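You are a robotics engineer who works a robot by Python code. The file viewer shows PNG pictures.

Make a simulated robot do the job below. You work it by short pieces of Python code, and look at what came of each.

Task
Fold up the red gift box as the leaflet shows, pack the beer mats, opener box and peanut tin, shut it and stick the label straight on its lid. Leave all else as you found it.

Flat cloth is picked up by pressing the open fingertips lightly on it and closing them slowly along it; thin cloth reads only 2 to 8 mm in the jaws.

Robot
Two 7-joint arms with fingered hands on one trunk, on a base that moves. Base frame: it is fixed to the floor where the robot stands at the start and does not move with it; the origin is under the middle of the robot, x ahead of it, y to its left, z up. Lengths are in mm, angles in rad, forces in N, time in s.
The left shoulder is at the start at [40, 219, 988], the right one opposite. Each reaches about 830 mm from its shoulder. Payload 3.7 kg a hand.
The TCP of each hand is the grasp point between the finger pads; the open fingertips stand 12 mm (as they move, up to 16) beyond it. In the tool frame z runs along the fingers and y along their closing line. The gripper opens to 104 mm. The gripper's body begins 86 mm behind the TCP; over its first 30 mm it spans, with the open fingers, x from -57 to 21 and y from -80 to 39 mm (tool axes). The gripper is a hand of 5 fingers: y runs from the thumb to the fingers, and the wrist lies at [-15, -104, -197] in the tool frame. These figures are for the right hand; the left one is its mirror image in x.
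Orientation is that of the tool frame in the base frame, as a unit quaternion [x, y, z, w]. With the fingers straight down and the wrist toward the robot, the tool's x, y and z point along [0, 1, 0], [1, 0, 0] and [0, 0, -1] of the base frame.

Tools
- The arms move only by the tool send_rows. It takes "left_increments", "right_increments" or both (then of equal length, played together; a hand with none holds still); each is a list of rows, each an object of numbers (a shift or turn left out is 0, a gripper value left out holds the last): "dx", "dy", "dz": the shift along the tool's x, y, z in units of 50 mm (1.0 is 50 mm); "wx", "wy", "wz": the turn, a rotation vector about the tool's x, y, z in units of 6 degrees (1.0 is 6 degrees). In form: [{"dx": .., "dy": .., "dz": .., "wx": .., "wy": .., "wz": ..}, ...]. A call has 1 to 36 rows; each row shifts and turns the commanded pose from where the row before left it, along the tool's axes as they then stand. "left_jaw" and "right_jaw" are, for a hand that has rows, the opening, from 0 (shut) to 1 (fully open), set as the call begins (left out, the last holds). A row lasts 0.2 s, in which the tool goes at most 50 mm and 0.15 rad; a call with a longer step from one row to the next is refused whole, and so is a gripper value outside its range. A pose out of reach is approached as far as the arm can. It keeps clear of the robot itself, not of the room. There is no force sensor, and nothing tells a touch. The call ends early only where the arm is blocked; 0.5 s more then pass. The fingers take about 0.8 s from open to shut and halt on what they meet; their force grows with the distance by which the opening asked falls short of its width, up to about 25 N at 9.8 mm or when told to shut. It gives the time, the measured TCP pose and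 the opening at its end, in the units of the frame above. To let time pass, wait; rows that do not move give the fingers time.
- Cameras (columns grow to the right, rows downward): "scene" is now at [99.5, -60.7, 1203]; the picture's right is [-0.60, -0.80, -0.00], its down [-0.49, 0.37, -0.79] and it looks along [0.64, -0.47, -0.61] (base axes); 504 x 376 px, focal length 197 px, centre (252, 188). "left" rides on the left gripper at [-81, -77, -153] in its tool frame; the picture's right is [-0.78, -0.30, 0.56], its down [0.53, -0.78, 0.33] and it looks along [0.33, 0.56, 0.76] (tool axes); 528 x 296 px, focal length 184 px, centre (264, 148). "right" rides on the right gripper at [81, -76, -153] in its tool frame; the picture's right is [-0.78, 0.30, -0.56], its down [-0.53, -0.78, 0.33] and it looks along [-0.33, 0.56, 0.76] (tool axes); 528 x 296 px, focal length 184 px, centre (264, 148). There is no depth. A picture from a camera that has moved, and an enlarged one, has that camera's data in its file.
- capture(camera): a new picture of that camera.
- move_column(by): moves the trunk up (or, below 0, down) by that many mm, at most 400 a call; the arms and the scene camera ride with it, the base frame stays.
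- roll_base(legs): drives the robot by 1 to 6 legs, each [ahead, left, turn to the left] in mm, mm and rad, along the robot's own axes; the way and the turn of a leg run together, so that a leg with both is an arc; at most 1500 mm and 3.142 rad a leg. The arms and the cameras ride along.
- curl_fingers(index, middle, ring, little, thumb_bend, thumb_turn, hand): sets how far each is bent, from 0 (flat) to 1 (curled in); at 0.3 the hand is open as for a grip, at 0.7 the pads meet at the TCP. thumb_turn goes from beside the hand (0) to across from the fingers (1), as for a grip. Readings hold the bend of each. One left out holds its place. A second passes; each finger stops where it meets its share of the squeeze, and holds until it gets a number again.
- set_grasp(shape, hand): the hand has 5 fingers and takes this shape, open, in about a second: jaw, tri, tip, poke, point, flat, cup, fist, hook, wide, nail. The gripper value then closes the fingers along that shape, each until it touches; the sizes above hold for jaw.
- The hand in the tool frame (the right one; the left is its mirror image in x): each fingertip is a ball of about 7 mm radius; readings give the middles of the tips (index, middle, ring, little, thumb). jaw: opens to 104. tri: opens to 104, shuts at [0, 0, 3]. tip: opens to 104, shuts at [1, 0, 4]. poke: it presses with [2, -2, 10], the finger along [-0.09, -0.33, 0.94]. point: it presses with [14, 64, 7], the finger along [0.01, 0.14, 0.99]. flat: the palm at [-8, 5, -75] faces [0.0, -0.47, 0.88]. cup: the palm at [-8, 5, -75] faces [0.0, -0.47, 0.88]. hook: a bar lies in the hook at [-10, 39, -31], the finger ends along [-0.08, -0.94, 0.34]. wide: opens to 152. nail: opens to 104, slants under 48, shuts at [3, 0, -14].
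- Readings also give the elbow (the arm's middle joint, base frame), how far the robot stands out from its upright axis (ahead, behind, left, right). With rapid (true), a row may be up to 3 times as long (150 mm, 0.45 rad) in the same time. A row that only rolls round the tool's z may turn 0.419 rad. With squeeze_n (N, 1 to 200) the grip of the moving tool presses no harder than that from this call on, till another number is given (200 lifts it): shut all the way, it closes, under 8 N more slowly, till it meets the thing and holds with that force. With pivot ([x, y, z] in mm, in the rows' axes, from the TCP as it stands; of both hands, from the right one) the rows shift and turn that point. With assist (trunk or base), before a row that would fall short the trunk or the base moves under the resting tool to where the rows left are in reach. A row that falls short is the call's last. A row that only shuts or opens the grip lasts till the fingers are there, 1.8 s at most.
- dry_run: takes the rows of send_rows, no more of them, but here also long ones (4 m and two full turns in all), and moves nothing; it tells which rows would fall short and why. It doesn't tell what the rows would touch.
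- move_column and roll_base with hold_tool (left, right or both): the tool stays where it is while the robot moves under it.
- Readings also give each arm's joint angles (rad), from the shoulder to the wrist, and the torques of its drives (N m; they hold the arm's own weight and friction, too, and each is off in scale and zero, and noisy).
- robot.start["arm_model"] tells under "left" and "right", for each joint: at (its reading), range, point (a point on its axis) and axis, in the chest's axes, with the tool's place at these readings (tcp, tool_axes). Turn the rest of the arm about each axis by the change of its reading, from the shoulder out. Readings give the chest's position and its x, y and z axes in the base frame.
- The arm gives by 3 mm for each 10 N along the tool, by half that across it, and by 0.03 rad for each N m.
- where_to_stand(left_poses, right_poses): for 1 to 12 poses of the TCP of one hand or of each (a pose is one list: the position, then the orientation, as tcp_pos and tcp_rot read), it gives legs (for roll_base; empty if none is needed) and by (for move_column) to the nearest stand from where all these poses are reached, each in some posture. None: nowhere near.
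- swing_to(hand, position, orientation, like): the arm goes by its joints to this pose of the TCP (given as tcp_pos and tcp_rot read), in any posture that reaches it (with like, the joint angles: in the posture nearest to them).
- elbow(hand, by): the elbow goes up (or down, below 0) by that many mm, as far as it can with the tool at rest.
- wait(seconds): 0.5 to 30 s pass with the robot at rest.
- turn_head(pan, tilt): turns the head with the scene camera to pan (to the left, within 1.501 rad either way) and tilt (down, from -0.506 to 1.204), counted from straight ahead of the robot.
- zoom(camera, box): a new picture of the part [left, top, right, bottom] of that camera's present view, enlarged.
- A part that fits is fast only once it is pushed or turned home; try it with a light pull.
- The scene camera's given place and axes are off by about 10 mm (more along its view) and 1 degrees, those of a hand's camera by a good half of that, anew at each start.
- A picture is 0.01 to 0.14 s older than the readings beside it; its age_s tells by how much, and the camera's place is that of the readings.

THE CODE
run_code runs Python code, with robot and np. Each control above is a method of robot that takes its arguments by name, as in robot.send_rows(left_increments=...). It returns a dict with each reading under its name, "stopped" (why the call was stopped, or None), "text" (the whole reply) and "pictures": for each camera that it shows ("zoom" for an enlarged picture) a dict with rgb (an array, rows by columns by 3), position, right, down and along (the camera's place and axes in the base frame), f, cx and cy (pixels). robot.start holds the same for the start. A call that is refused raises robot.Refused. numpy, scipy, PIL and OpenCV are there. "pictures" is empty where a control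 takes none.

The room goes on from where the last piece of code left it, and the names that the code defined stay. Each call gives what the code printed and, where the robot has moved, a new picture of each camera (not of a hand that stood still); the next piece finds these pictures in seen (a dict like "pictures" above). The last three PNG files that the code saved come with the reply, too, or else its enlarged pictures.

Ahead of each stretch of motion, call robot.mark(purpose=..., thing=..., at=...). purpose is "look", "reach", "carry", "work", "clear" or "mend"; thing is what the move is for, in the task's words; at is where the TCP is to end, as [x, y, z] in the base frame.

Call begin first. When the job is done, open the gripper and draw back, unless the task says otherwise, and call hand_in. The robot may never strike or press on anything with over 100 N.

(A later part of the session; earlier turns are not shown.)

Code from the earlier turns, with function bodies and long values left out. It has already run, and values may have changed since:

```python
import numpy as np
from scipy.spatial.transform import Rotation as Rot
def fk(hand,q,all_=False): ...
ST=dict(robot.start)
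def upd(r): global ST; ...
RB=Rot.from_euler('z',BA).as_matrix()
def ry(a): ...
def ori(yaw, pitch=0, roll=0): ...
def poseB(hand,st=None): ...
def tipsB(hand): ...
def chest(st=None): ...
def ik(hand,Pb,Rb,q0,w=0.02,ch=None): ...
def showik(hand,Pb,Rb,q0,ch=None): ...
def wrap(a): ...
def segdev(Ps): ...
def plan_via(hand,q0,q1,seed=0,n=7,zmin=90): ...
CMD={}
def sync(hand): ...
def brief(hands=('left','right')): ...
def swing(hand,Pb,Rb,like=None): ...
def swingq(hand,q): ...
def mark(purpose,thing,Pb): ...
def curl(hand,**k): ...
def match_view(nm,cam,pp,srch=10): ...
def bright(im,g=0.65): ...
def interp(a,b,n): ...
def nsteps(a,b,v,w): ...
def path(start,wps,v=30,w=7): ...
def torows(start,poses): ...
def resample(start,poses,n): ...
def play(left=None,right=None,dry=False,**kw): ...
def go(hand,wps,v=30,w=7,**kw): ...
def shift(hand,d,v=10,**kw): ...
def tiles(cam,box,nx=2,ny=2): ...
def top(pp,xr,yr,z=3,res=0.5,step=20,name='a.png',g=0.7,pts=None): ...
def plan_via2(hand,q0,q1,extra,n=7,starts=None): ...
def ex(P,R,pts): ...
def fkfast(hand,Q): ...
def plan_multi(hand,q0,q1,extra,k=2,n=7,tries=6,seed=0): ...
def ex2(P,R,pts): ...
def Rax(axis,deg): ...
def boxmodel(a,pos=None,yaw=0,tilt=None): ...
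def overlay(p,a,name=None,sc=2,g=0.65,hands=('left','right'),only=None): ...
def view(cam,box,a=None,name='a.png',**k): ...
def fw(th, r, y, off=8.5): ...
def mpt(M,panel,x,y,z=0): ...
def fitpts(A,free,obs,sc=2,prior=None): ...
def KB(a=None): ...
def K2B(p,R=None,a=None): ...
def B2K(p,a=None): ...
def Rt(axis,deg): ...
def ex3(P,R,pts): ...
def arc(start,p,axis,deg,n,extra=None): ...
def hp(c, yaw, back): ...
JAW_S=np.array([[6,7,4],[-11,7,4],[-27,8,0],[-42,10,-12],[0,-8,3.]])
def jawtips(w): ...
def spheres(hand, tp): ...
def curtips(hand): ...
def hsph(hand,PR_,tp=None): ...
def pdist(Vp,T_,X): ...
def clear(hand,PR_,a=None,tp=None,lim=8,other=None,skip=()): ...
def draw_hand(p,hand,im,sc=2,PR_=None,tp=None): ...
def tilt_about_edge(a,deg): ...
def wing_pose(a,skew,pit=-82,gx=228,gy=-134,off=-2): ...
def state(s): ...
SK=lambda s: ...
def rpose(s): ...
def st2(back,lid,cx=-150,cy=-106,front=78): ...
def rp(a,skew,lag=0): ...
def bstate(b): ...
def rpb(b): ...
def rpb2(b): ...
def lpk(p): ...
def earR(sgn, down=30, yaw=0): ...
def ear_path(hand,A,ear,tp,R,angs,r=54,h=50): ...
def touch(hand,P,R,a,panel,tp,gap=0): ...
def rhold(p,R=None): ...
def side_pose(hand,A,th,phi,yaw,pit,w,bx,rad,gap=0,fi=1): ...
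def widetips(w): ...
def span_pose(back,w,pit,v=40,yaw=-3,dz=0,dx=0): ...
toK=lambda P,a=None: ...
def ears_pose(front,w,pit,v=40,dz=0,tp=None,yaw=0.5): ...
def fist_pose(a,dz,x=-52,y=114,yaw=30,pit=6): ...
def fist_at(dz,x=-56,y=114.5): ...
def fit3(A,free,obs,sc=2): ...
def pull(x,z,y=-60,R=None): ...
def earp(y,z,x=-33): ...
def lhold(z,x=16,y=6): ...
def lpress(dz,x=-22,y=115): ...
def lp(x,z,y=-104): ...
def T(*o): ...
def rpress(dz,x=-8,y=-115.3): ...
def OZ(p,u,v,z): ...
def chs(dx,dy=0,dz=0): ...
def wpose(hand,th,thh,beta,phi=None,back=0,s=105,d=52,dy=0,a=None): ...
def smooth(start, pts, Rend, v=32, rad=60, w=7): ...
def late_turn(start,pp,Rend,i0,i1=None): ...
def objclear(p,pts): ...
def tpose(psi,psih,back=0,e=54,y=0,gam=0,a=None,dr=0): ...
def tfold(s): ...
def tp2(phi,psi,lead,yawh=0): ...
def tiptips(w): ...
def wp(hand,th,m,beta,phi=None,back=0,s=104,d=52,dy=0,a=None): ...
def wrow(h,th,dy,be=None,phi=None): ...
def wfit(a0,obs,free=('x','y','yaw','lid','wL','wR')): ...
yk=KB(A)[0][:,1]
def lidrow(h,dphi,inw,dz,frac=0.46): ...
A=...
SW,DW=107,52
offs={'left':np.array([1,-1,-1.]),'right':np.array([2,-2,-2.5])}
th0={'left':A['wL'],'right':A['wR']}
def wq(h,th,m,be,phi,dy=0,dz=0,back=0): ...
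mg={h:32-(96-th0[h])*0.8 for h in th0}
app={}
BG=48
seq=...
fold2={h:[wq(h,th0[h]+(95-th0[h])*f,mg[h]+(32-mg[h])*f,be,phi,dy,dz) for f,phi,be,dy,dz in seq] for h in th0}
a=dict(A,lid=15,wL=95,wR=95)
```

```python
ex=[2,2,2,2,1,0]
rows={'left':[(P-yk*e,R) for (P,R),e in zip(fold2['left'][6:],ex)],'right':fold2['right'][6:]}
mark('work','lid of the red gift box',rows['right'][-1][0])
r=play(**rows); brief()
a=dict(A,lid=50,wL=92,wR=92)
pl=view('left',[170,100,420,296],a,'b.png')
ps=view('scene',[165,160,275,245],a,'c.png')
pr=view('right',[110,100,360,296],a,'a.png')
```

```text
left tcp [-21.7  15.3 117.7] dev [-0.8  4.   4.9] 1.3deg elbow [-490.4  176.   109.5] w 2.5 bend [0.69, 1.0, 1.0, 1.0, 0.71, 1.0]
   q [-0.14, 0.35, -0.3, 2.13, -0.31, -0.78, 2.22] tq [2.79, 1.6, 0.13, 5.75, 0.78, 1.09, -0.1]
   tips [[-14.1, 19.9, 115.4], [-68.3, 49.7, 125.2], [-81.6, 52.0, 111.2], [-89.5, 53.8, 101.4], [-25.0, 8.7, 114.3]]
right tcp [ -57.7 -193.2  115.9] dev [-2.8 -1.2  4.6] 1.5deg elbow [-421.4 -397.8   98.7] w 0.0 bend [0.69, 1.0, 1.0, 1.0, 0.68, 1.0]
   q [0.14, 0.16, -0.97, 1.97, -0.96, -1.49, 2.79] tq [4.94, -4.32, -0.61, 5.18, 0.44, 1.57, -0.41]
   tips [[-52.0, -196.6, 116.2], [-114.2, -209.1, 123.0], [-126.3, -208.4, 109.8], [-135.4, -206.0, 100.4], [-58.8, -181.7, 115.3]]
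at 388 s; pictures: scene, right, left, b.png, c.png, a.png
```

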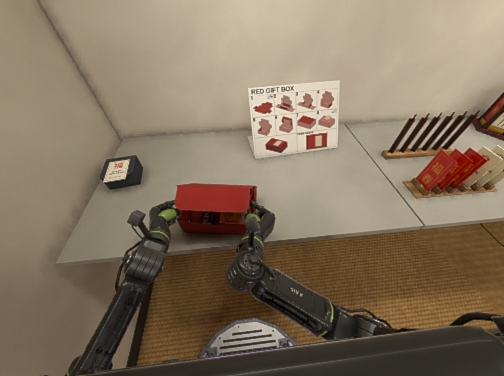

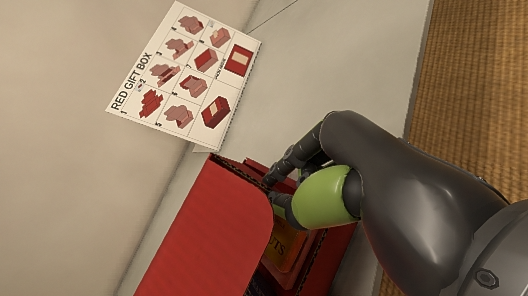

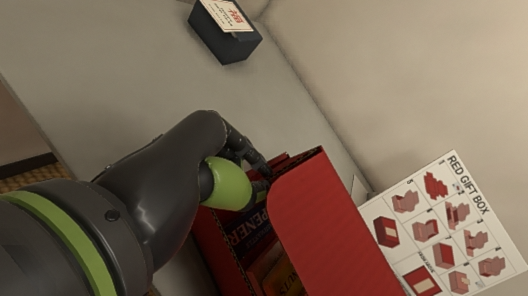

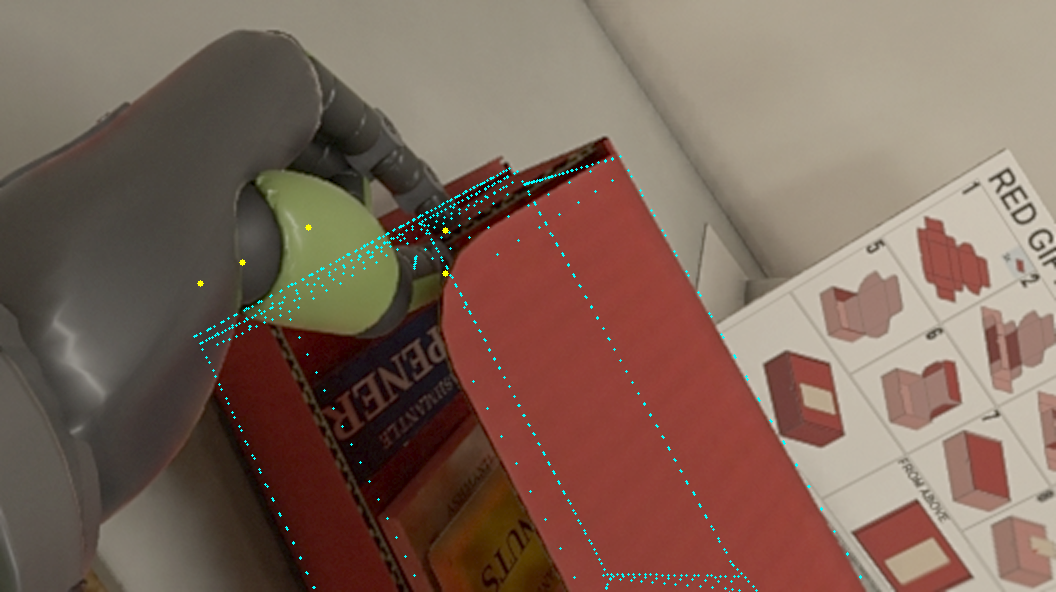

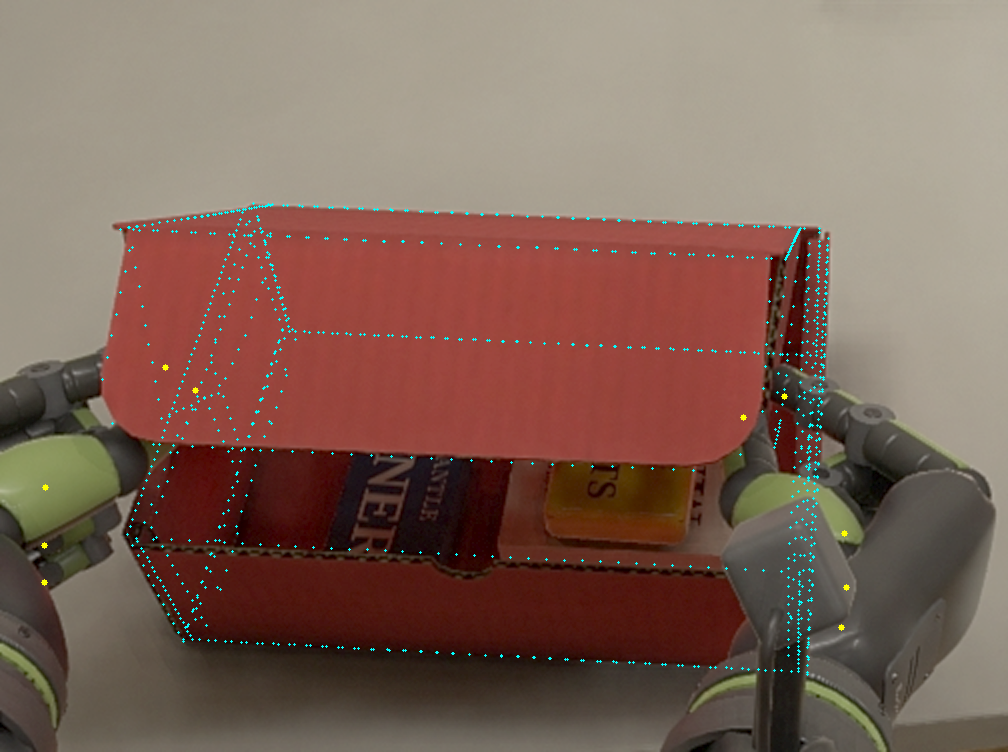

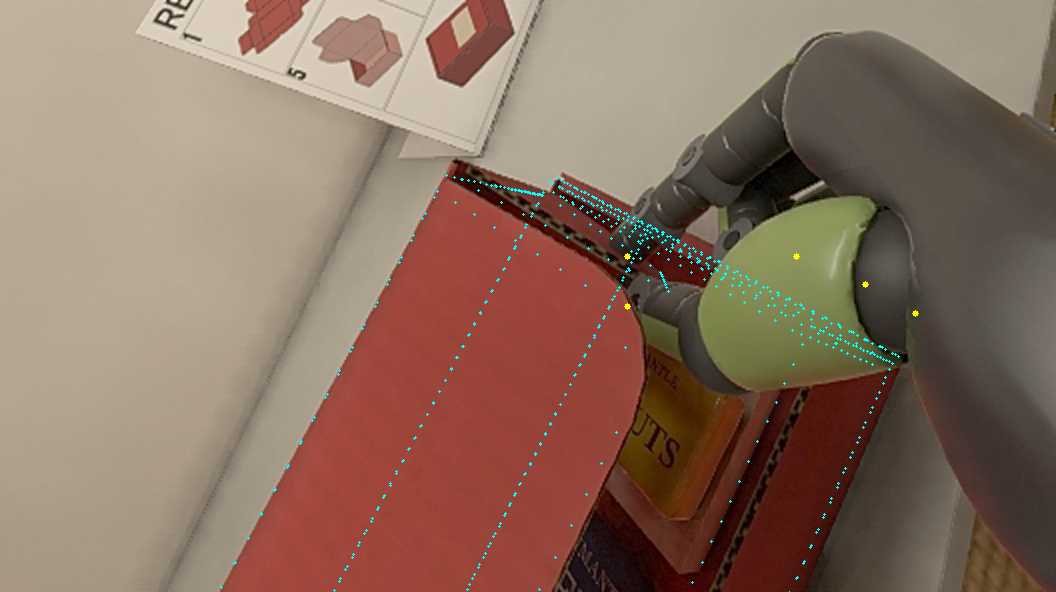

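```python
A.update(lid=50,wL=90,wR=90,tuck=64)
yk=KB(A)[0][:,1]; xk=KB(A)[0][:,0]
def lpress(phi,ell=70,y=35,pen=0,yaw=-70,pitch=10):
    M=boxmodel(dict(A,lid=phi)); R=ori(yaw,pitch); n=-M['lid'][1][0][:,2]
    balls=np.array([[-1.5,6,4],[-1.5,-6,3]])@R.T; b=balls[np.argmin(balls@n)]
    return mpt(M,'lid',153+ell,y)+n*(8.5-pen)-b,R
def rpoke(phi,psi,e=46,y=-10,pen=0,gam=12,lag=6):
    M=boxmodel(dict(A,lid=phi,tuck=psi)); n=-M['tuck'][1][0][:,2]
    Rw=boxmodel(dict(A,lid=phi,tuck=psi-lag))['tuck'][1][0]; R=Rw@np.c_[[0,1,0],[-1,0,0],[0,0,1]]@ry(gam)
    balls=np.array([[1.5,6,4],[1.5,-6,3]])@R.T; b=balls[np.argmin(balls@n)]
    return mpt(M,'tuck',302+e,y)+n*(8.5-pen)-balls.mean(0)+n*((balls.mean(0)-b)@n),R
qL=[0.5,0.5,-0.3,1.6,1.0,-1.2,0.3]; qR=[0.8,0.2,-1.1,1.9,-0.5,-1.5,1.1]
for phi,psi in ((50,64),(54,85),(58,104),(72,104),(94,86)):
    a=dict(A,lid=phi,tuck=psi); PL=lpress(phi); PR=rpoke(min(phi,72),psi)
    SR=hsph('right',PR,tiptips(0))[0]
    print(phi,psi,PL[0].round(),PR[0].round(),np.linalg.det(PR[1]).round(2),PR[1][:,2].round(2))
    print('  ',clear('left',PL,a,tp=tiptips(0),lim=12,other=SR),end=' '); qL=showik('left',*PL,qL)
    if phi<80: print('  ',clear('right',PR,a,tp=tiptips(0),lim=12),end=' '); qR=showik('right',*PR,qR)
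```

```text
50 64 [ 41. -71. 141.] [-79. -94. 182.] 1.0 [ 0.3  0.2 -0.9]
   {'lid:thumb_tip': -1, 'lid:index_tip': 5, 'lid:thumb': 1} left [0.8, 0.35, -0.52, 1.42, 1.2, -1.36, -0.7] err 0.0 0.0 elbow [-242.5  175.2  212.8] wrist [  7.9  62.8 316.7]
   {'tuck:index': 5, 'tuck:thumb_tip': 2, 'tuck:index_tip': 0, 'tuck:thumb': 10} right [0.61, 0.0, -0.99, 2.07, -0.24, -1.86, 1.12] err 0.0 0.0 elbow [-283.7 -347.2  156.7] wrist [-233.5 -124.2  340.6]
54 85 [ 37. -71. 137.] [-80. -94. 154.] 1.0 [ 0.6  0.1 -0.8]
   {'lid:thumb_tip': -1, 'lid:index_tip': 5, 'lid:thumb': 2} left [0.78, 0.36, -0.52, 1.44, 1.2, -1.35, -0.69] err 0.0 0.0 elbow [-245.7  177.1  210. ] wrist [  4.3  63.4 313.5]
   {'tuck:index': 5, 'tuck:thumb_tip': 2, 'tuck:index_tip': 0, 'tuck:thumb': 10} right [0.55, 0.15, -1.34, 2.03, -0.73, -1.64, 1.37] err 0.0 0.0 elbow [-304.4 -392.9  143.9] wrist [-287.1 -114.9  236.1]
58 104 [ 34. -70. 134.] [-74. -95. 132.] 1.0 [ 0.9  0.1 -0.5]
   {'lid:thumb_tip': -1, 'lid:index_tip': 5, 'lid:thumb': 2} left [0.77, 0.37, -0.51, 1.45, 1.2, -1.35, -0.69] err 0.0 0.0 elbow [-248.9  178.8  207.3] wrist [  0.9  64.  310. ]
   {'tuck:index': 5, 'tuck:thumb_tip': 2, 'tuck:index_tip': 0, 'tuck:thumb': 10} right [0.57, 0.2, -1.58, 1.78, -1.17, -1.58, 1.67] err 0.0 0.0 elbow [-304.9 -406.   145.4] wrist [-297.  -113.2  128.8]
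72 104 [ 24. -68. 120.] [-81. -94.  94.] 1.0 [ 1.   0.  -0.2]
   {'lid:thumb_tip': -1, 'lid:index_tip': 4, 'lid:thumb': 4} left [0.72, 0.38, -0.51, 1.49, 1.19, -1.33, -0.69] err 0.0 0.0 elbow [-259.6  183.4  198.4] wrist [ -9.1  65.7 296.1]
   {'front:thumb_tip': -2, 'front:thumb': -3, 'tuck:index': 5, 'tuck:thumb_tip': 2, 'tuck:index_tip': 0, 'tuck:thumb': 10} right [0.55, 0.14, -1.71, 1.46, -1.42, -1.66, 1.9] err 0.0 0.0 elbow [-311.7 -388.6  138.9] wrist [-297.4 -113.1   38.8]
94 86 [ 16. -67.  94.] [-94. -92. 102.] 1.0 [ 0.8  0.1 -0.5]
   {'lid:index': 9, 'lid:thumb_tip': -1, 'lid:index_tip': 1, 'lid:thumb': 6} left [0.67, 0.39, -0.52, 1.49, 1.18, -1.29, -0.73] err 0.0 0.0 elbow [-272.5  185.7  187.4] wrist [-17.2  67.1 270.5]
at 388 s; pictures: none, as the robot has not moved
```

```python
LY=-86
PL=lpress(50,yaw=LY); print(clear('left',PL,A,tp=tiptips(0),lim=12)); showik('left',*PL,qL)
cl_=(CMD['left'][0]+yk*5+[0,0,3],CMD['left'][1]); cr_=(CMD['right'][0]-yk*6+[0,0,-2.5],CMD['right'][1])
mark('clear','left wing of the red gift box lid',cl_[0]-xk*35)
r=play(left=path(CMD['left'],[cl_],v=3.5),right=path(CMD['right'],[cr_],v=3.5))
r=play(left=[CMD['left']],left_jaw=0.16); brief()
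pl=view('left',[170,100,420,296],A,'b.png')
ps=view('scene',[165,160,275,245],A,'c.png')
pr=view('right',[110,100,360,296],A,'a.png')
```

```text
{'lid:index': 9, 'lid:thumb_tip': -1, 'lid:index_tip': 3, 'lid:thumb': 3}
left [0.9, 0.3, -0.52, 1.21, 1.35, -1.5, -1.02] err 0.0 0.0 elbow [-220.6  159.2  232.9] wrist [ 44.7  65.9 316.7]
left tcp [-20.9  15.6 116.7] dev [-0.8 -0.7  0.9] 0.5deg elbow [-490.2  182.9  109.3] w 22.8 bend [0.59, 0.94, 0.96, 0.96, 0.63, 1.0]
   q [-0.14, 0.37, -0.3, 2.13, -0.28, -0.77, 2.21] tq [4.93, 3.15, 2.92, 6.44, -0.55, 1.18, 0.12]
   tips [[-5.9, 29.3, 110.3], [-61.6, 42.9, 121.4], [-75.2, 47.0, 109.1], [-83.3, 47.9, 101.0], [-29.4, -0.4, 119.1]]
right tcp [ -57.8 -196.2  113.4] dev [-1.9  1.7  4.6] 1.0deg elbow [-420.4 -401.3   97.7] w 1.5 bend [0.7, 1.0, 1.0, 1.0, 0.68, 1.0]
   q [0.13, 0.18, -0.97, 1.98, -0.95, -1.48, 2.79] tq [4.5, -3.42, 0.32, 4.53, 0.07, 0.58, -0.25]
   tips [[-51.6, -199.1, 114.0], [-114.1, -212.5, 120.8], [-126.4, -211.9, 107.7], [-135.5, -209.6, 98.3], [-58.7, -186.9, 115.4]]
at 391 s; pictures: scene, right, left, b.png, c.png, a.png
```

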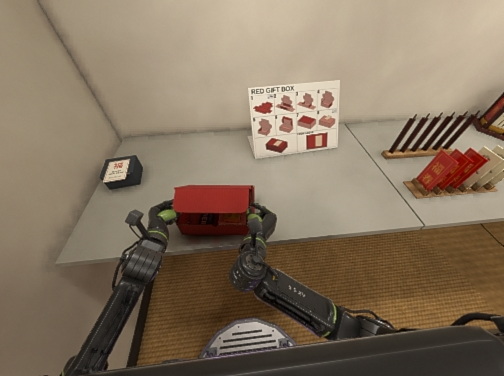

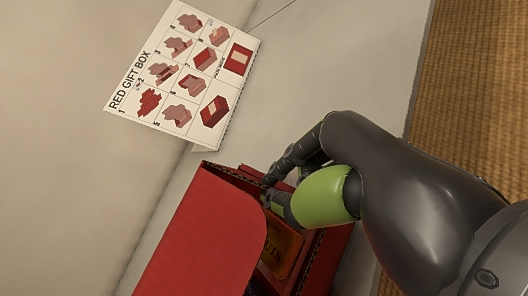

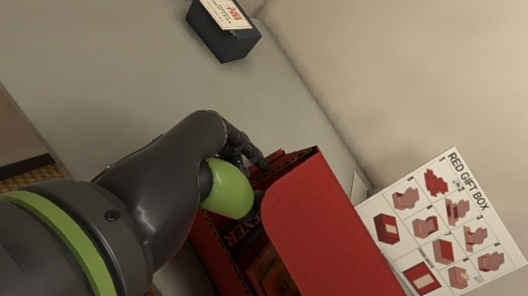

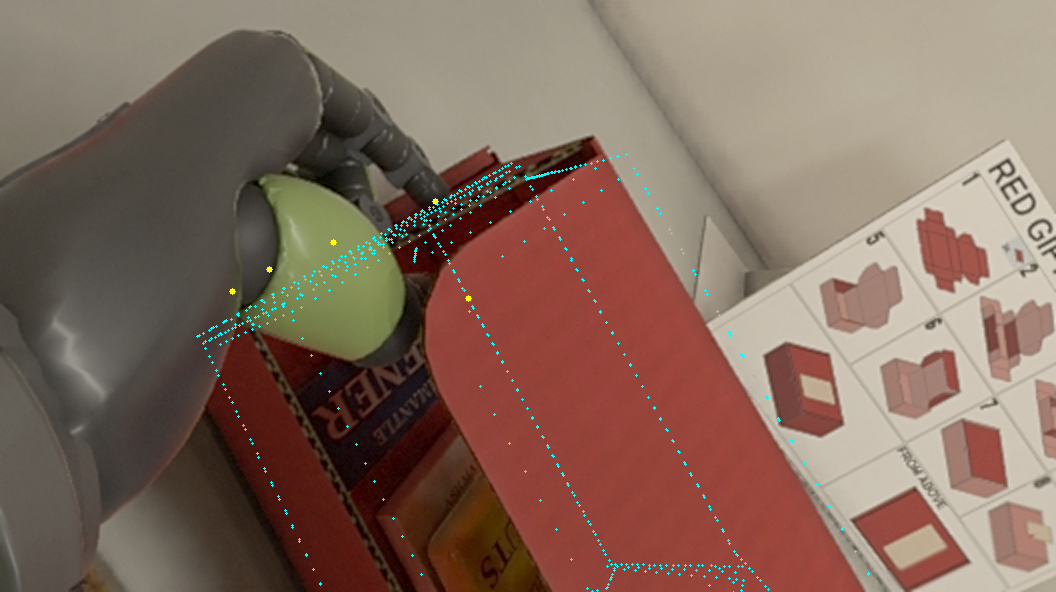

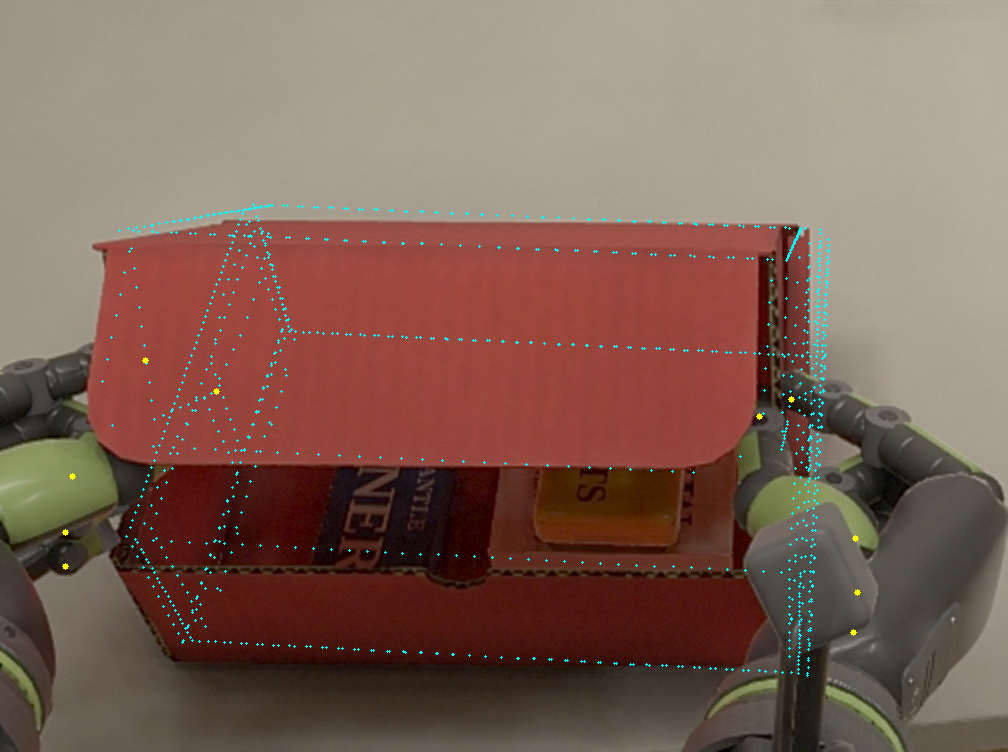

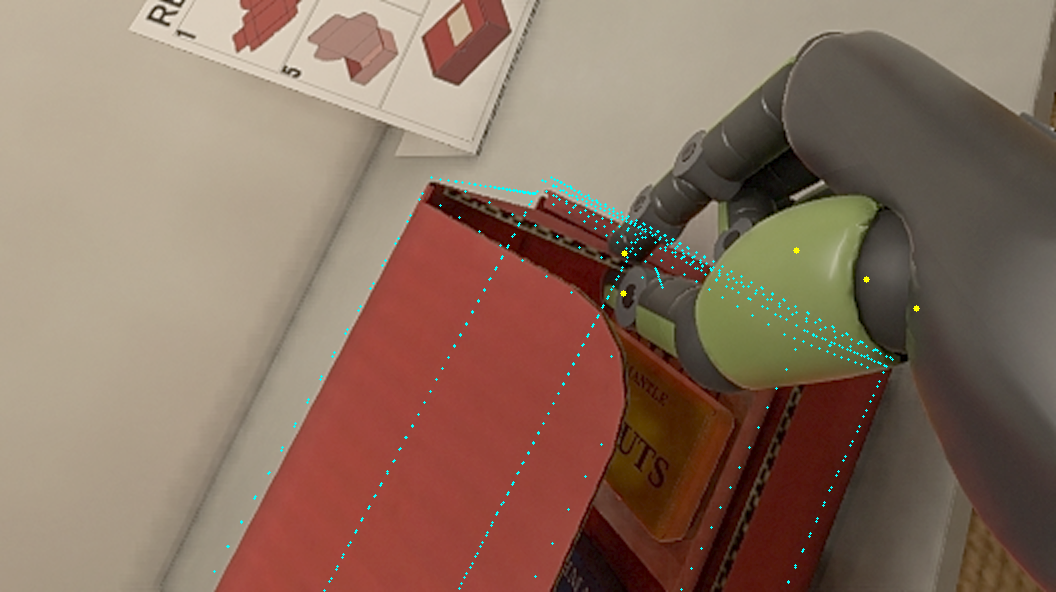

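```python
A=fitpts(A,['x','y','yaw','lid','tuck'],[(ps,'lid',302,108.5,96,246),(ps,'lid',302,-108.5,772,254),(ps,'front',-152,116.5,114,566),(ps,'front',-76,116.5,174,660),(ps,'sL',77,196,223,221),(ps,'sR',77,-196,810,228),(ps,'tuck',373,84,150,463),(ps,'tuck',373,-84,705,467),(pl,'lid',302,108.5,592,138),(pl,'sL',77,196,489,147),(pr,'lid',302,-108.5,431,184),(pr,'sR',77,-196,548,191)])
yk=KB(A)[0][:,1]; xk=KB(A)[0][:,0]
P0,R0=CMD['left']
ret=[(P0-xk*6+yk*3+[0,0,2],R0),(P0-xk*20+yk*4+[0,0,3],R0),(P0-xk*34+yk*9+[0,0,4],R0),(P0-xk*40+yk*28+[0,0,8],R0)]
PL=lpress(A['lid'],yaw=LY); nl=-boxmodel(A)['lid'][1][0][:,2]
pre=PL[0]+nl*12+[0,0,6]
pp=smooth(ret[-1],[ret[-1][0]+yk*30+[10,0,45],(10,45,205),pre+[6,15,35],pre],PL[1],v=22,rad=35); pp=late_turn(ret[-1],pp,PL[1],-1,len(pp)-2)
SR=hsph('right',poseB('right'))[0]
print([clear('left',p,A,lim=9) for p in ret]); print(len(pp),[(i,clear('left',p,A,tp=tiptips(10),lim=14,other=SR)) for i,p in enumerate(pp) if clear('left',p,A,tp=tiptips(10),lim=14,other=SR)])
print(max(np.degrees(Rot.from_matrix(a_[1].T@b_[1]).magnitude()) for a_,b_ in zip(pp,pp[1:])))
play(left=ret+pp,dry=True)
```

```text
{'x': -6.6, 'y': -88.6, 'yaw': -7.2, 'lid': 49.9, 'tuck': 67.8} res [0.9, 0.2, 4.0, 2.7, 4.1, 2.8, 1.1, 4.9, 5.2, 4.5, 3.7, 4.0]
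[{'tuck:thumb': 7, 'wL:index_tip': 4, 'sL:little': 6, 'sL:ring': 7, 'tL:little': 6, 'tL:ring': 7}, {'wL:index_tip': 5, 'sL:little': 9, 'sL:ring': 9, 'tL:ring': 9}, {}, {}]
23 []
6.834882419794957
every row is in reach
left fingertips at the last pose, as now bent (base frame): [[615.0, -290.0, 935.0], [632.0, -264.0, 982.0], [649.0, -264.0, 990.0], [660.0, -265.0, 995.0], [625.0, -258.0, 930.0]]
at 391 s; pictures: scene
```

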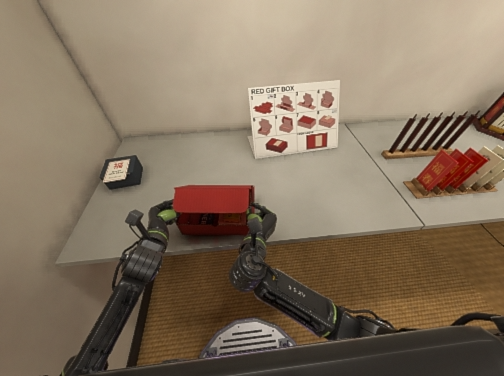

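```python
pp=smooth(ret[-1],[ret[-1][0]+yk*30+[10,0,45],(10,45,205),pre+[6,15,35],pre],PL[1],v=26,rad=35,w=8.4); pp=late_turn(ret[-1],pp,PL[1],-1,len(pp)-1)
print(len(pp),max(np.degrees(Rot.from_matrix(a_[1].T@b_[1]).magnitude()) for a_,b_ in zip(pp,pp[1:])),[(i,clear('left',p,A,tp=tiptips(10),lim=14,other=SR)) for i,p in enumerate(pp) if clear('left',p,A,tp=tiptips(10),lim=14,other=SR)])
q=ST['left_joint angles']; mx=0
for p in pp[::2]:
    q,e,an,pts=ik('left',*p,q); print(np.round(q,2).tolist(),round(e),pts[3].round(),pts[5].round()); mx=max(mx,pts[3][1])
if mx<330:
    r=play(left=ret); print(poseB('left')[0],poseB('right')[0])
    ps=view('scene',[165,160,275,245],A,'c.png'); pl=view('left',[170,100,420,296],A,'b.png')
```

```text
19 7.914074380815215 []
[-0.27, 0.59, -0.22, 2.22, -0.17, -0.64, 2.22] 0 [-520.  250.  148.] [-262.  114.  185.]
[-0.21, 0.88, -0.23, 2.18, -0.06, -0.43, 2.19] 0 [-493.  316.  202.] [-243.  162.  201.]
[-0.02, 1.11, -0.38, 2.08, 0.03, -0.23, 2.14] 0 [-452.  356.  260.] [-208.  197.  223.]
[0.48, 1.24, -0.86, 1.96, 0.06, -0.03, 2.09] 0 [-401.  371.  311.] [-163.  213.  245.]
[1.03, 1.21, -1.38, 1.82, -0.21, 0.15, 2.27] 0 [-354.  365.  345.] [-115.  215.  266.]
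[1.25, 1.1, -1.54, 1.68, -0.4, 0.34, 2.33] 0 [-313.  348.  357.] [-70. 202. 284.]
[1.36, 0.96, -1.6, 1.54, -0.53, 0.51, 2.28] 0 [-275.  324.  366.] [-28. 178. 302.]
[1.43, 0.82, -1.64, 1.4, -0.62, 0.68, 2.2] 0 [-238.  292.  375.] [ 10. 145. 320.]
[1.47, 0.68, -1.68, 1.28, -0.71, 0.82, 2.08] 0 [-210.  257.  381.] [ 37. 107. 327.]
[1.5, 0.57, -1.72, 1.21, -0.8, 0.93, 1.95] 0 [-192.  230.  387.] [ 50.  73. 331.]
at 391 s; pictures: none, as the robot has not moved
```

```python
q0,_,_,_=ik('left',*ret[-1],ST['left_joint angles']); q1,_,_,_=ik('left',pre,PL[1],[0.9,0.3,-0.52,1.21,1.35,-1.5,-1.02])
print(q0.round(2),q1.round(2))
cp,cR=chest()
def jori(hand,q0,q1,n):
    Rs=[RB.T@cR@fk(hand,q0*(1-s)+q1*s)[1] for s in np.linspace(0,1,201)]
    S=np.r_[0,np.cumsum([Rot.from_matrix(a_.T@b_).magnitude() for a_,b_ in zip(Rs,Rs[1:])])]
    print('turn',np.degrees(S[-1])); return [Rs[min(200,int(np.searchsorted(S,S[-1]*(i+1)/n-1e-9)))] for i in range(n)]
N=20; Rs=jori('left',q0,q1,N); Rs[-1]=PL[1]
pp=resample(ret[-1],smooth(ret[-1],[ret[-1][0]+yk*22+[10,0,45],(15,45,200),pre+[6,15,35],pre],PL[1],v=20,rad=35),N); pp=[(p[0],R) for p,R in zip(pp,Rs)]
print(max(np.degrees(Rot.from_matrix(a_[1].T@b_[1]).magnitude()) for a_,b_ in zip([ret[-1]]+pp,pp)),[(i,clear('left',p,A,tp=tiptips(10),lim=14,other=SR)) for i,p in enumerate(pp) if clear('left',p,A,tp=tiptips(10),lim=14,other=SR)])
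q=q0
for p in pp[1::2]:
    q,e,an,pts=ik('left',*p,q); print(np.round(q,2).tolist(),round(e),pts[3].round(),pts[5].round())
play(left=ret+pp,dry=True)
```

```text
[-0.3  0.5 -0.2  2.2 -0.2 -0.7  2.2] [ 0.9  0.3 -0.5  1.2  1.4 -1.5 -1. ]
turn 168.65882857493278
9.120772566528009 []
[-0.11, 0.71, -0.27, 2.31, 0.04, -0.98, 2.06] 0 [-475.  279.  165.] [-245.  112.  238.]
[0.13, 0.9, -0.34, 2.29, 0.39, -1.09, 1.81] 0 [-422.  319.  210.] [-211.  131.  290.]
[0.4, 0.94, -0.43, 2.17, 0.69, -1.17, 1.46] 0 [-375.  326.  236.] [-166.  142.  330.]
[0.62, 0.88, -0.52, 2.01, 0.92, -1.24, 1.08] 0 [-331.  313.  248.] [-117.  144.  358.]
[0.79, 0.79, -0.59, 1.83, 1.07, -1.29, 0.72] 0 [-292.  291.  257.] [-72. 137. 374.]
[0.89, 0.69, -0.65, 1.68, 1.18, -1.33, 0.38] 0 [-262.  267.  263.] [-35. 122. 380.]
[0.96, 0.6, -0.69, 1.53, 1.28, -1.35, 0.04] 0 [-238.  242.  268.] [ -3. 105. 379.]
[1.01, 0.51, -0.71, 1.39, 1.36, -1.38, -0.3] 0 [-220.  216.  270.] [ 23.  88. 373.]
[1.01, 0.44, -0.71, 1.29, 1.44, -1.39, -0.64] 0 [-212.  196.  267.] [ 40.  75. 354.]
[0.99, 0.4, -0.7, 1.21, 1.52, -1.42, -0.99] 0 [-211.  186.  259.] [ 50.  73. 331.]
every row is in reach
left fingertips at the last pose, as now bent (base frame): [[616.0, -290.0, 935.0], [632.0, -264.0, 982.0], [648.0, -264.0, 990.0], [660.0, -265.0, 995.0], [625.0, -258.0, 930.0]]
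at 391 s; pictures: scene
```

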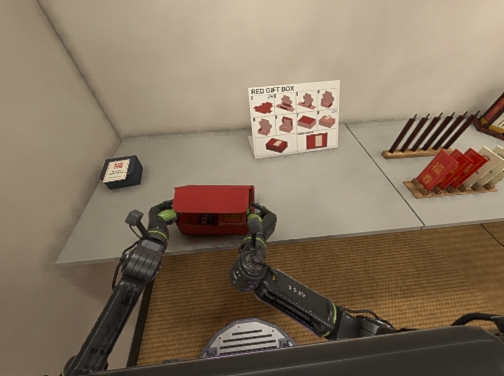

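```python
N=23; Rs=jori('left',q0,q1,N); Rs[-1]=PL[1]
pp=resample(ret[-1],smooth(ret[-1],[ret[-1][0]+yk*22+[10,0,45],(15,45,200),pre+[6,15,35],pre],PL[1],v=20,rad=35),N); pp=[(p[0],R) for p,R in zip(pp,Rs)]
print(max(np.degrees(Rot.from_matrix(a_[1].T@b_[1]).magnitude()) for a_,b_ in zip([ret[-1]]+pp,pp)))
r=play(left=ret); print(poseB('left')[0],poseB('right')[0])
mark('reach','lid of the red gift box',PL[0])
r=play(left=pp,left_jaw=0,squeeze_n=22); brief()
pl=view('left',[100,40,460,296],A,'b.png')
ps=view('scene',[165,160,275,245],A,'c.png')
pr=view('right',[60,60,360,296],A,'a.png')
```

```text
turn 168.65882857493278
7.989725389430916
[-58.5  47.1 123.8] [ -59.  -191.1  111.2]
left tcp [ 43.2 -65.3 155.5] dev [-1.4 -0.5  0.3] 0.4deg elbow [-215.5  193.2  268.6] w 0.3 bend [0.75, 0.98, 1.0, 1.0, 0.73, 1.0]
   q [1.03, 0.45, -0.8, 1.23, 1.59, -1.36, -0.98] tq [14.05, 0.91, 5.49, 4.11, 0.68, 0.51, 0.16]
   tips [[38.9, -54.6, 155.0], [50.3, -52.2, 209.7], [66.2, -47.6, 217.8], [76.7, -45.2, 222.4], [49.8, -69.2, 158.9]]
right tcp [ -56.9 -195.2  111.4] dev [-1.   2.8  2.6] 0.3deg elbow [-421.6 -406.    96.6] w 0.2 bend [0.71, 1.0, 1.0, 1.0, 0.68, 1.0]
   q [0.13, 0.18, -0.97, 1.99, -0.94, -1.47, 2.79] tq [5.11, -1.96, 1.71, 4.55, -0.63, 0.17, -0.01]
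   tips [[-52.8, -197.9, 111.5], [-113.0, -212.1, 119.0], [-125.3, -211.6, 105.9], [-134.5, -209.4, 96.6], [-57.9, -186.1, 114.0]]
at 397 s; pictures: scene, left, b.png, c.png, a.png
```

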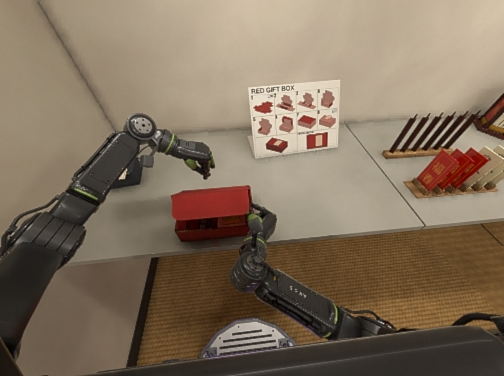

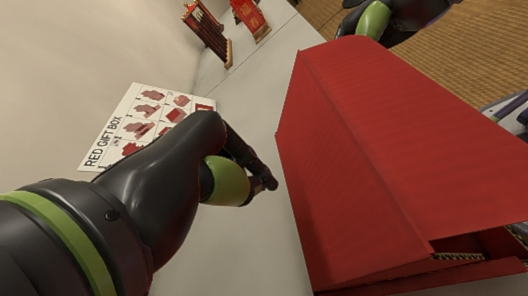

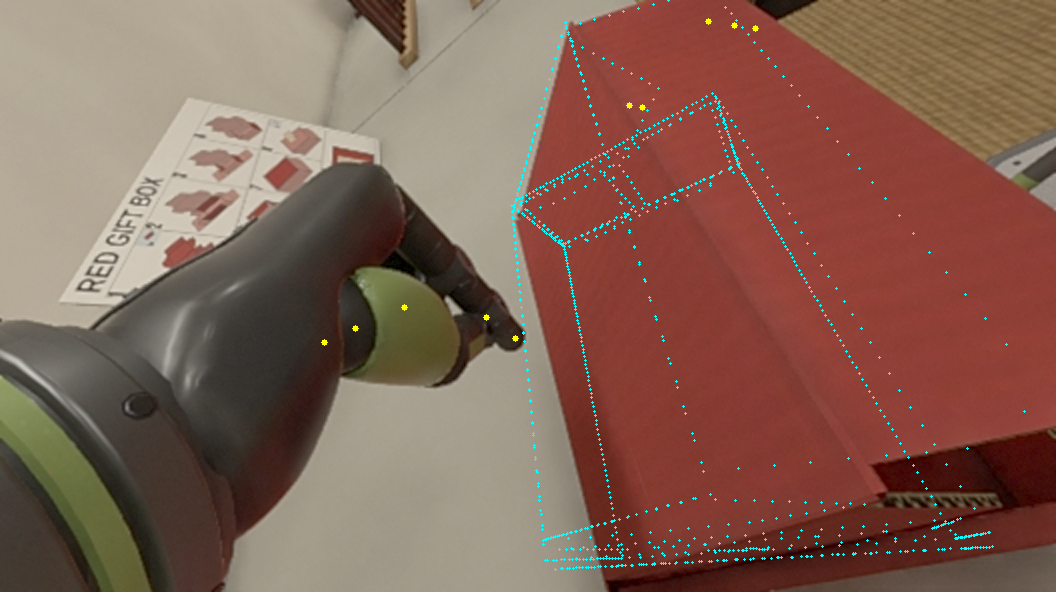

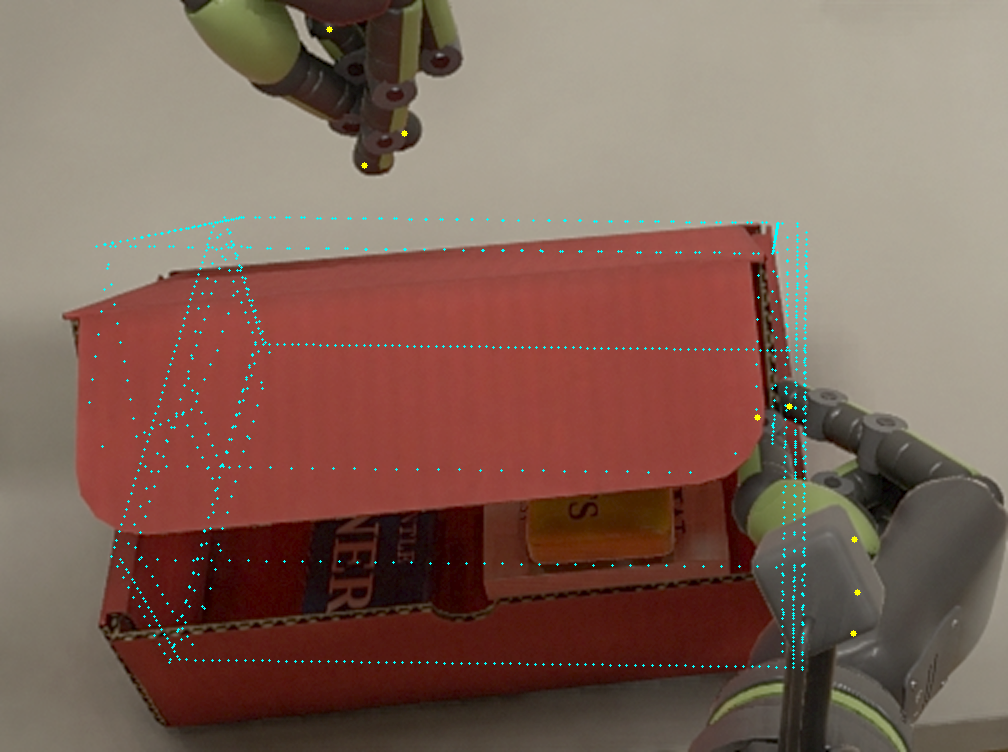

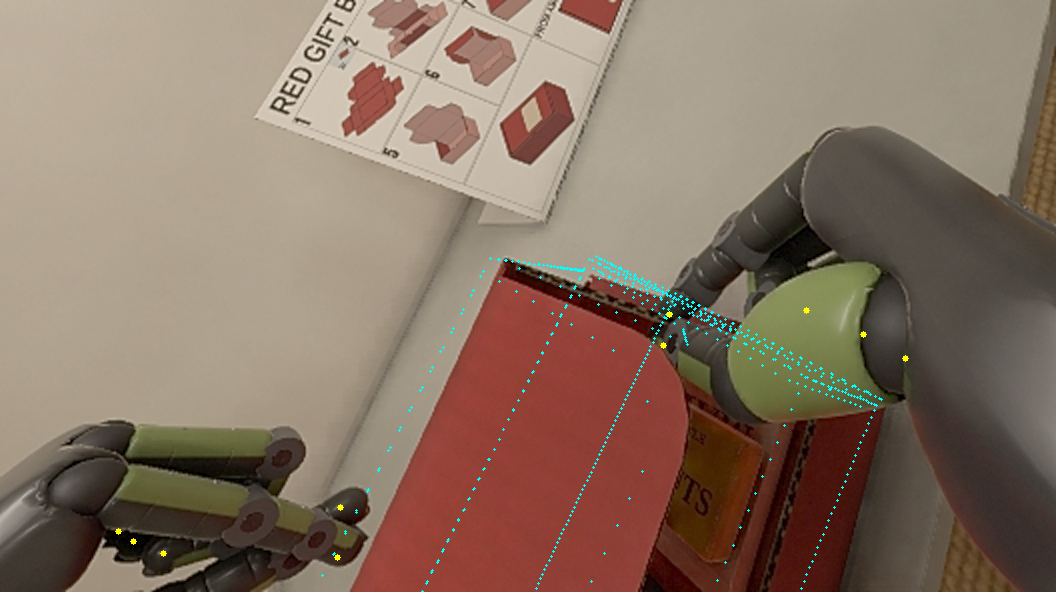

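```python
A=fitpts(A,['x','y','yaw','lid','tuck'],[(ps,'lid',302,108.5,65,316),(ps,'lid',302,-108.5,768,254),(ps,'front',-152,116.5,108,632),(ps,'front',-76,116.5,166,724),(ps,'sL',77,196,160,278),(ps,'sR',77,-196,772,226),(ps,'tuck',373,84,135,534),(ps,'tuck',373,-84,695,485),(pl,'lid',302,108.5,882,500),(pl,'lid',302,-108.5,570,22),(pl,'lid',153,108.5,608,581),(pr,'lid',302,-108.5,505,260),(pr,'sR',77,-196,593,276)])
yk=KB(A)[0][:,1]; xk=KB(A)[0][:,0]
print(clear('left',poseB('left'),A,tp=jawtips(104),lim=16))
pl=view('left',[230,0,528,296],A,'b.png')
ps=view('scene',[160,160,275,250],A,'c.png')
pr=view('right',[110,100,360,296],A,'a.png')
```

```text
{'x': -20.7, 'y': -80.6, 'yaw': -0.6, 'lid': 50.3, 'tuck': 63.0} res [0.4, 3.4, 0.6, 2.2, 1.2, 4.3, 0.3, 2.0, 2.5, 1.4, 3.7, 6.0, 4.9]
{}
at 397 s; pictures: b.png, c.png, a.png
```

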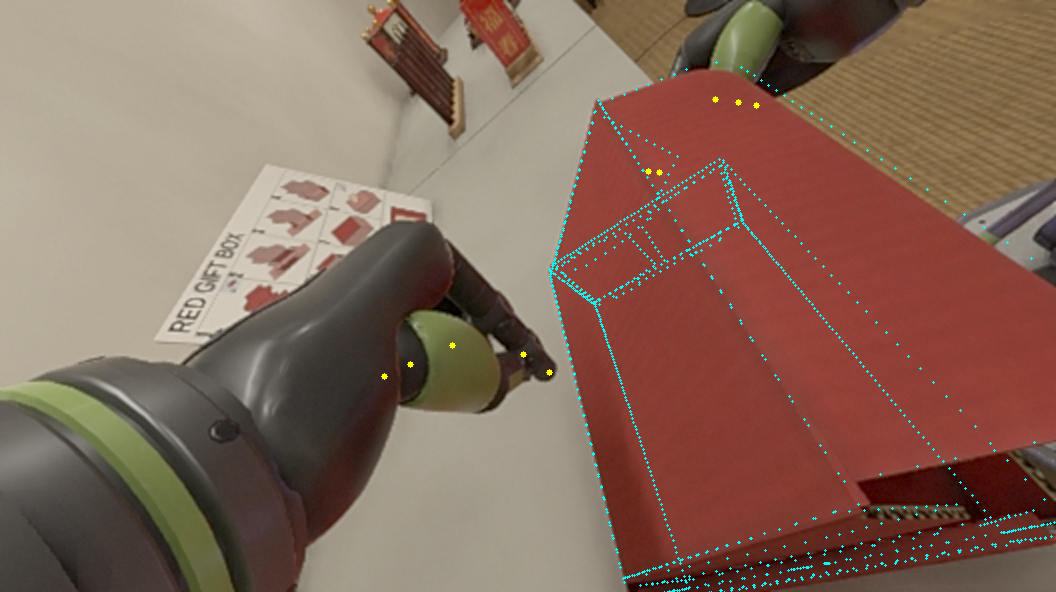

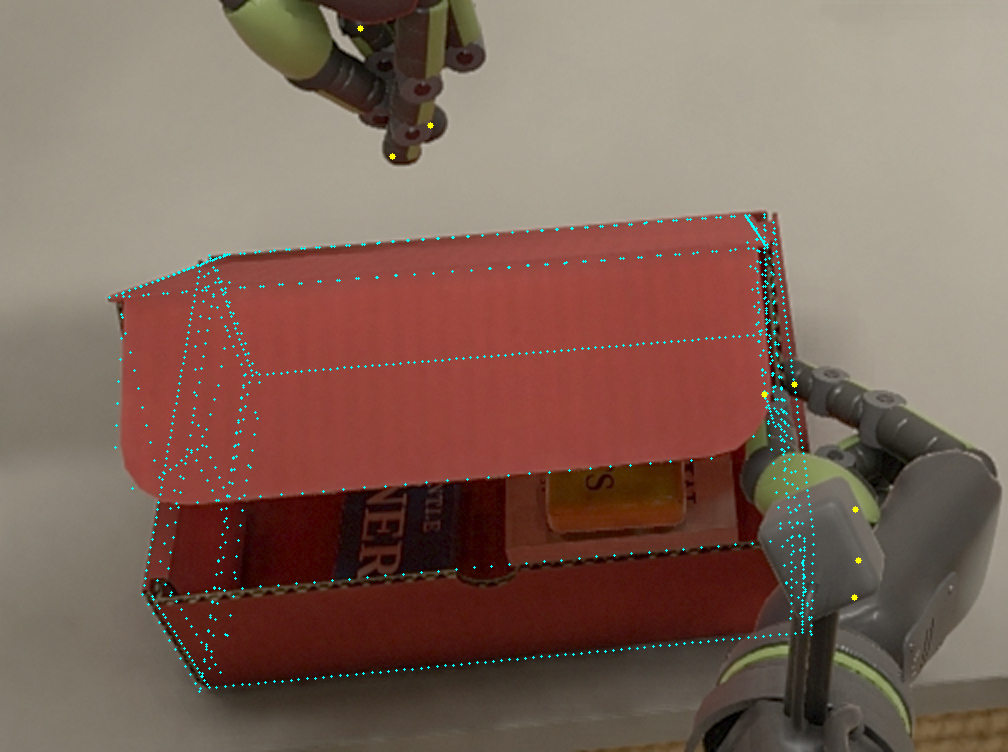

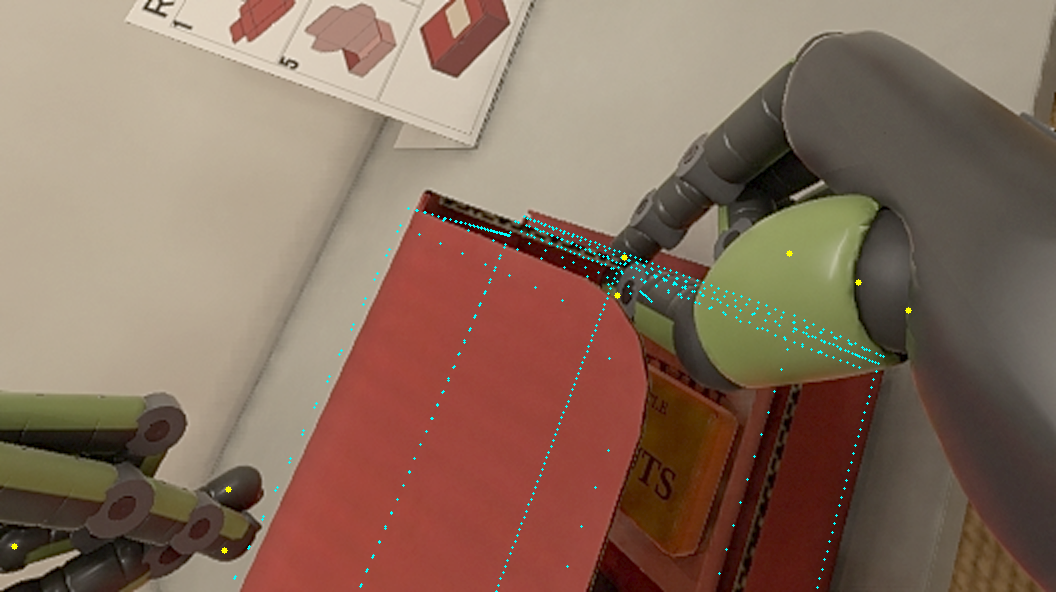

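```python
r=upd(robot.set_grasp(shape='jaw',hand='left'))
LY=-80
def lpress(phi,ell=72,y=25,pen=0,yaw=None,pitch=8):
    M=boxmodel(dict(A,lid=phi)); R=ori(LY if yaw is None else yaw,pitch); n=-M['lid'][1][0][:,2]
    balls=(JAW_S*[-1,1,1])@R.T; b=balls[[0,4]].mean(0); low=(balls@n).min()
    return mpt(M,'lid',153+ell,y)+n*(8.5-pen+b@n-low)-b,R
PL=lpress(A['lid']); nl=-boxmodel(A)['lid'][1][0][:,2]; offL=np.array([1.3,0.5,-0.5])
print(PL[0],clear('left',PL,A,tp=jawtips(0),lim=12))
r=play(left=[CMD['left']],left_jaw=0.0,squeeze_n=22); print(ST['left_fingertips'])
ps=view('scene',[160,160,275,250],A,'c.png')
```

```text
[ 18.2 -55.5 141.7] {'lid:index': 6, 'lid:thumb_tip': 1, 'lid:index_tip': 0, 'lid:middle_tip': 12, 'lid:thumb': 5}
[[-6.3, 4.0, 5.2], [10.7, 2.7, 3.7], [26.9, 3.7, 0.0], [43.3, 42.4, -11.4], [0.0, -7.2, 4.4]]
at 403 s; pictures: scene, c.png
```

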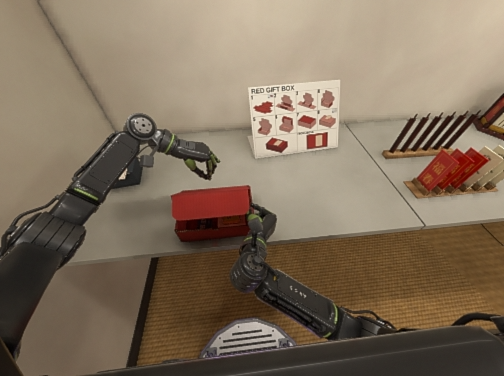

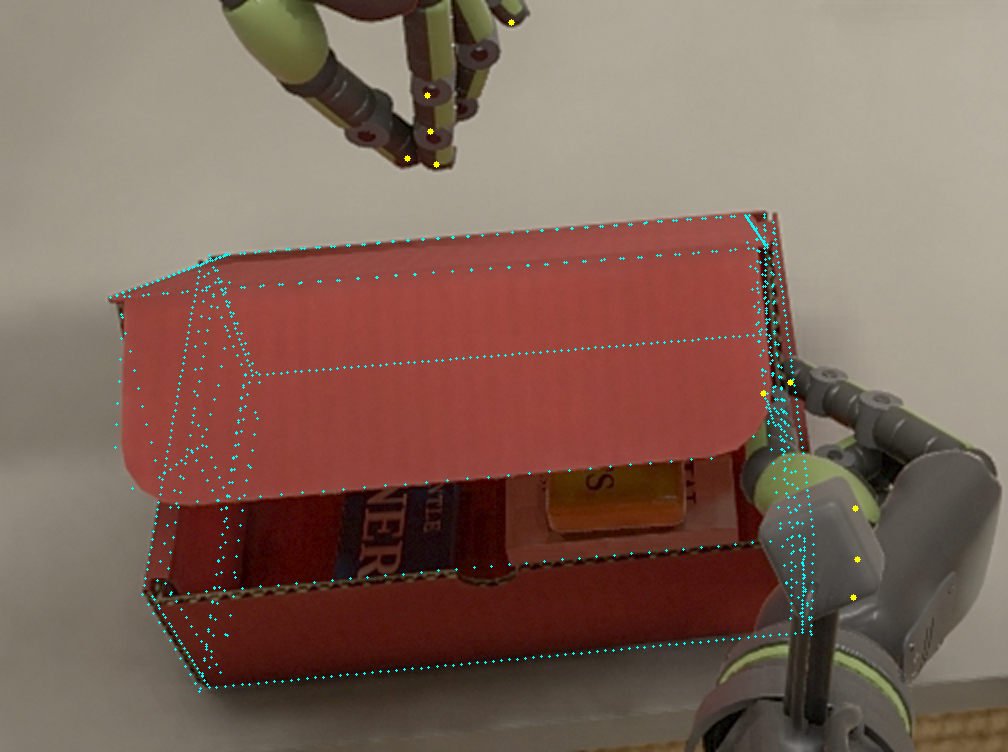

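```python
mark('work','lid of the red gift box',PL[0])
r=go('left',[(PL[0]+offL+[2,0,9],PL[1],14),(PL[0]+offL+[0,0,1],PL[1],8),(PL[0]+offL+[0,0,-6],PL[1],4)]); brief()
pl=view('left',[180,60,480,296],A,'b.png')
ps=view('scene',[160,160,275,250],A,'c.png')
pr=view('right',[110,100,360,296],A,'a.png')
```

```text
left tcp [ 20.5 -54.6 138. ] dev [1.  0.3 2.8] 0.5deg elbow [-237.3  223.1  255.1] w 0.0 bend [0.7, 0.72, 0.71, 0.51, 0.73, 1.0]
   q [0.93, 0.54, -0.8, 1.43, 1.52, -1.27, -0.81] tq [11.59, 1.56, 4.45, 3.84, 0.27, 0.01, 0.19]
   tips [[14.8, -60.0, 134.4], [31.6, -54.6, 136.2], [47.6, -53.4, 138.5], [68.7, -79.3, 155.0], [20.9, -55.1, 137.0]]
right tcp [ -59.5 -195.4  111.4] dev [-3.6  2.5  2.6] 0.2deg elbow [-421.6 -406.    96.6] w 0.0 bend [0.7, 1.0, 1.0, 1.0, 0.68, 1.0]
   q [0.13, 0.18, -0.97, 1.99, -0.94, -1.47, 2.79] tq [5.88, -2.07, 1.84, 5.52, -0.91, 0.35, -0.07]
   tips [[-54.5, -196.8, 111.4], [-115.5, -212.4, 119.0], [-127.9, -211.9, 106.0], [-137.1, -209.6, 96.6], [-60.4, -186.4, 114.0]]
at 404 s; pictures: scene, left, b.png, c.png, a.png
```

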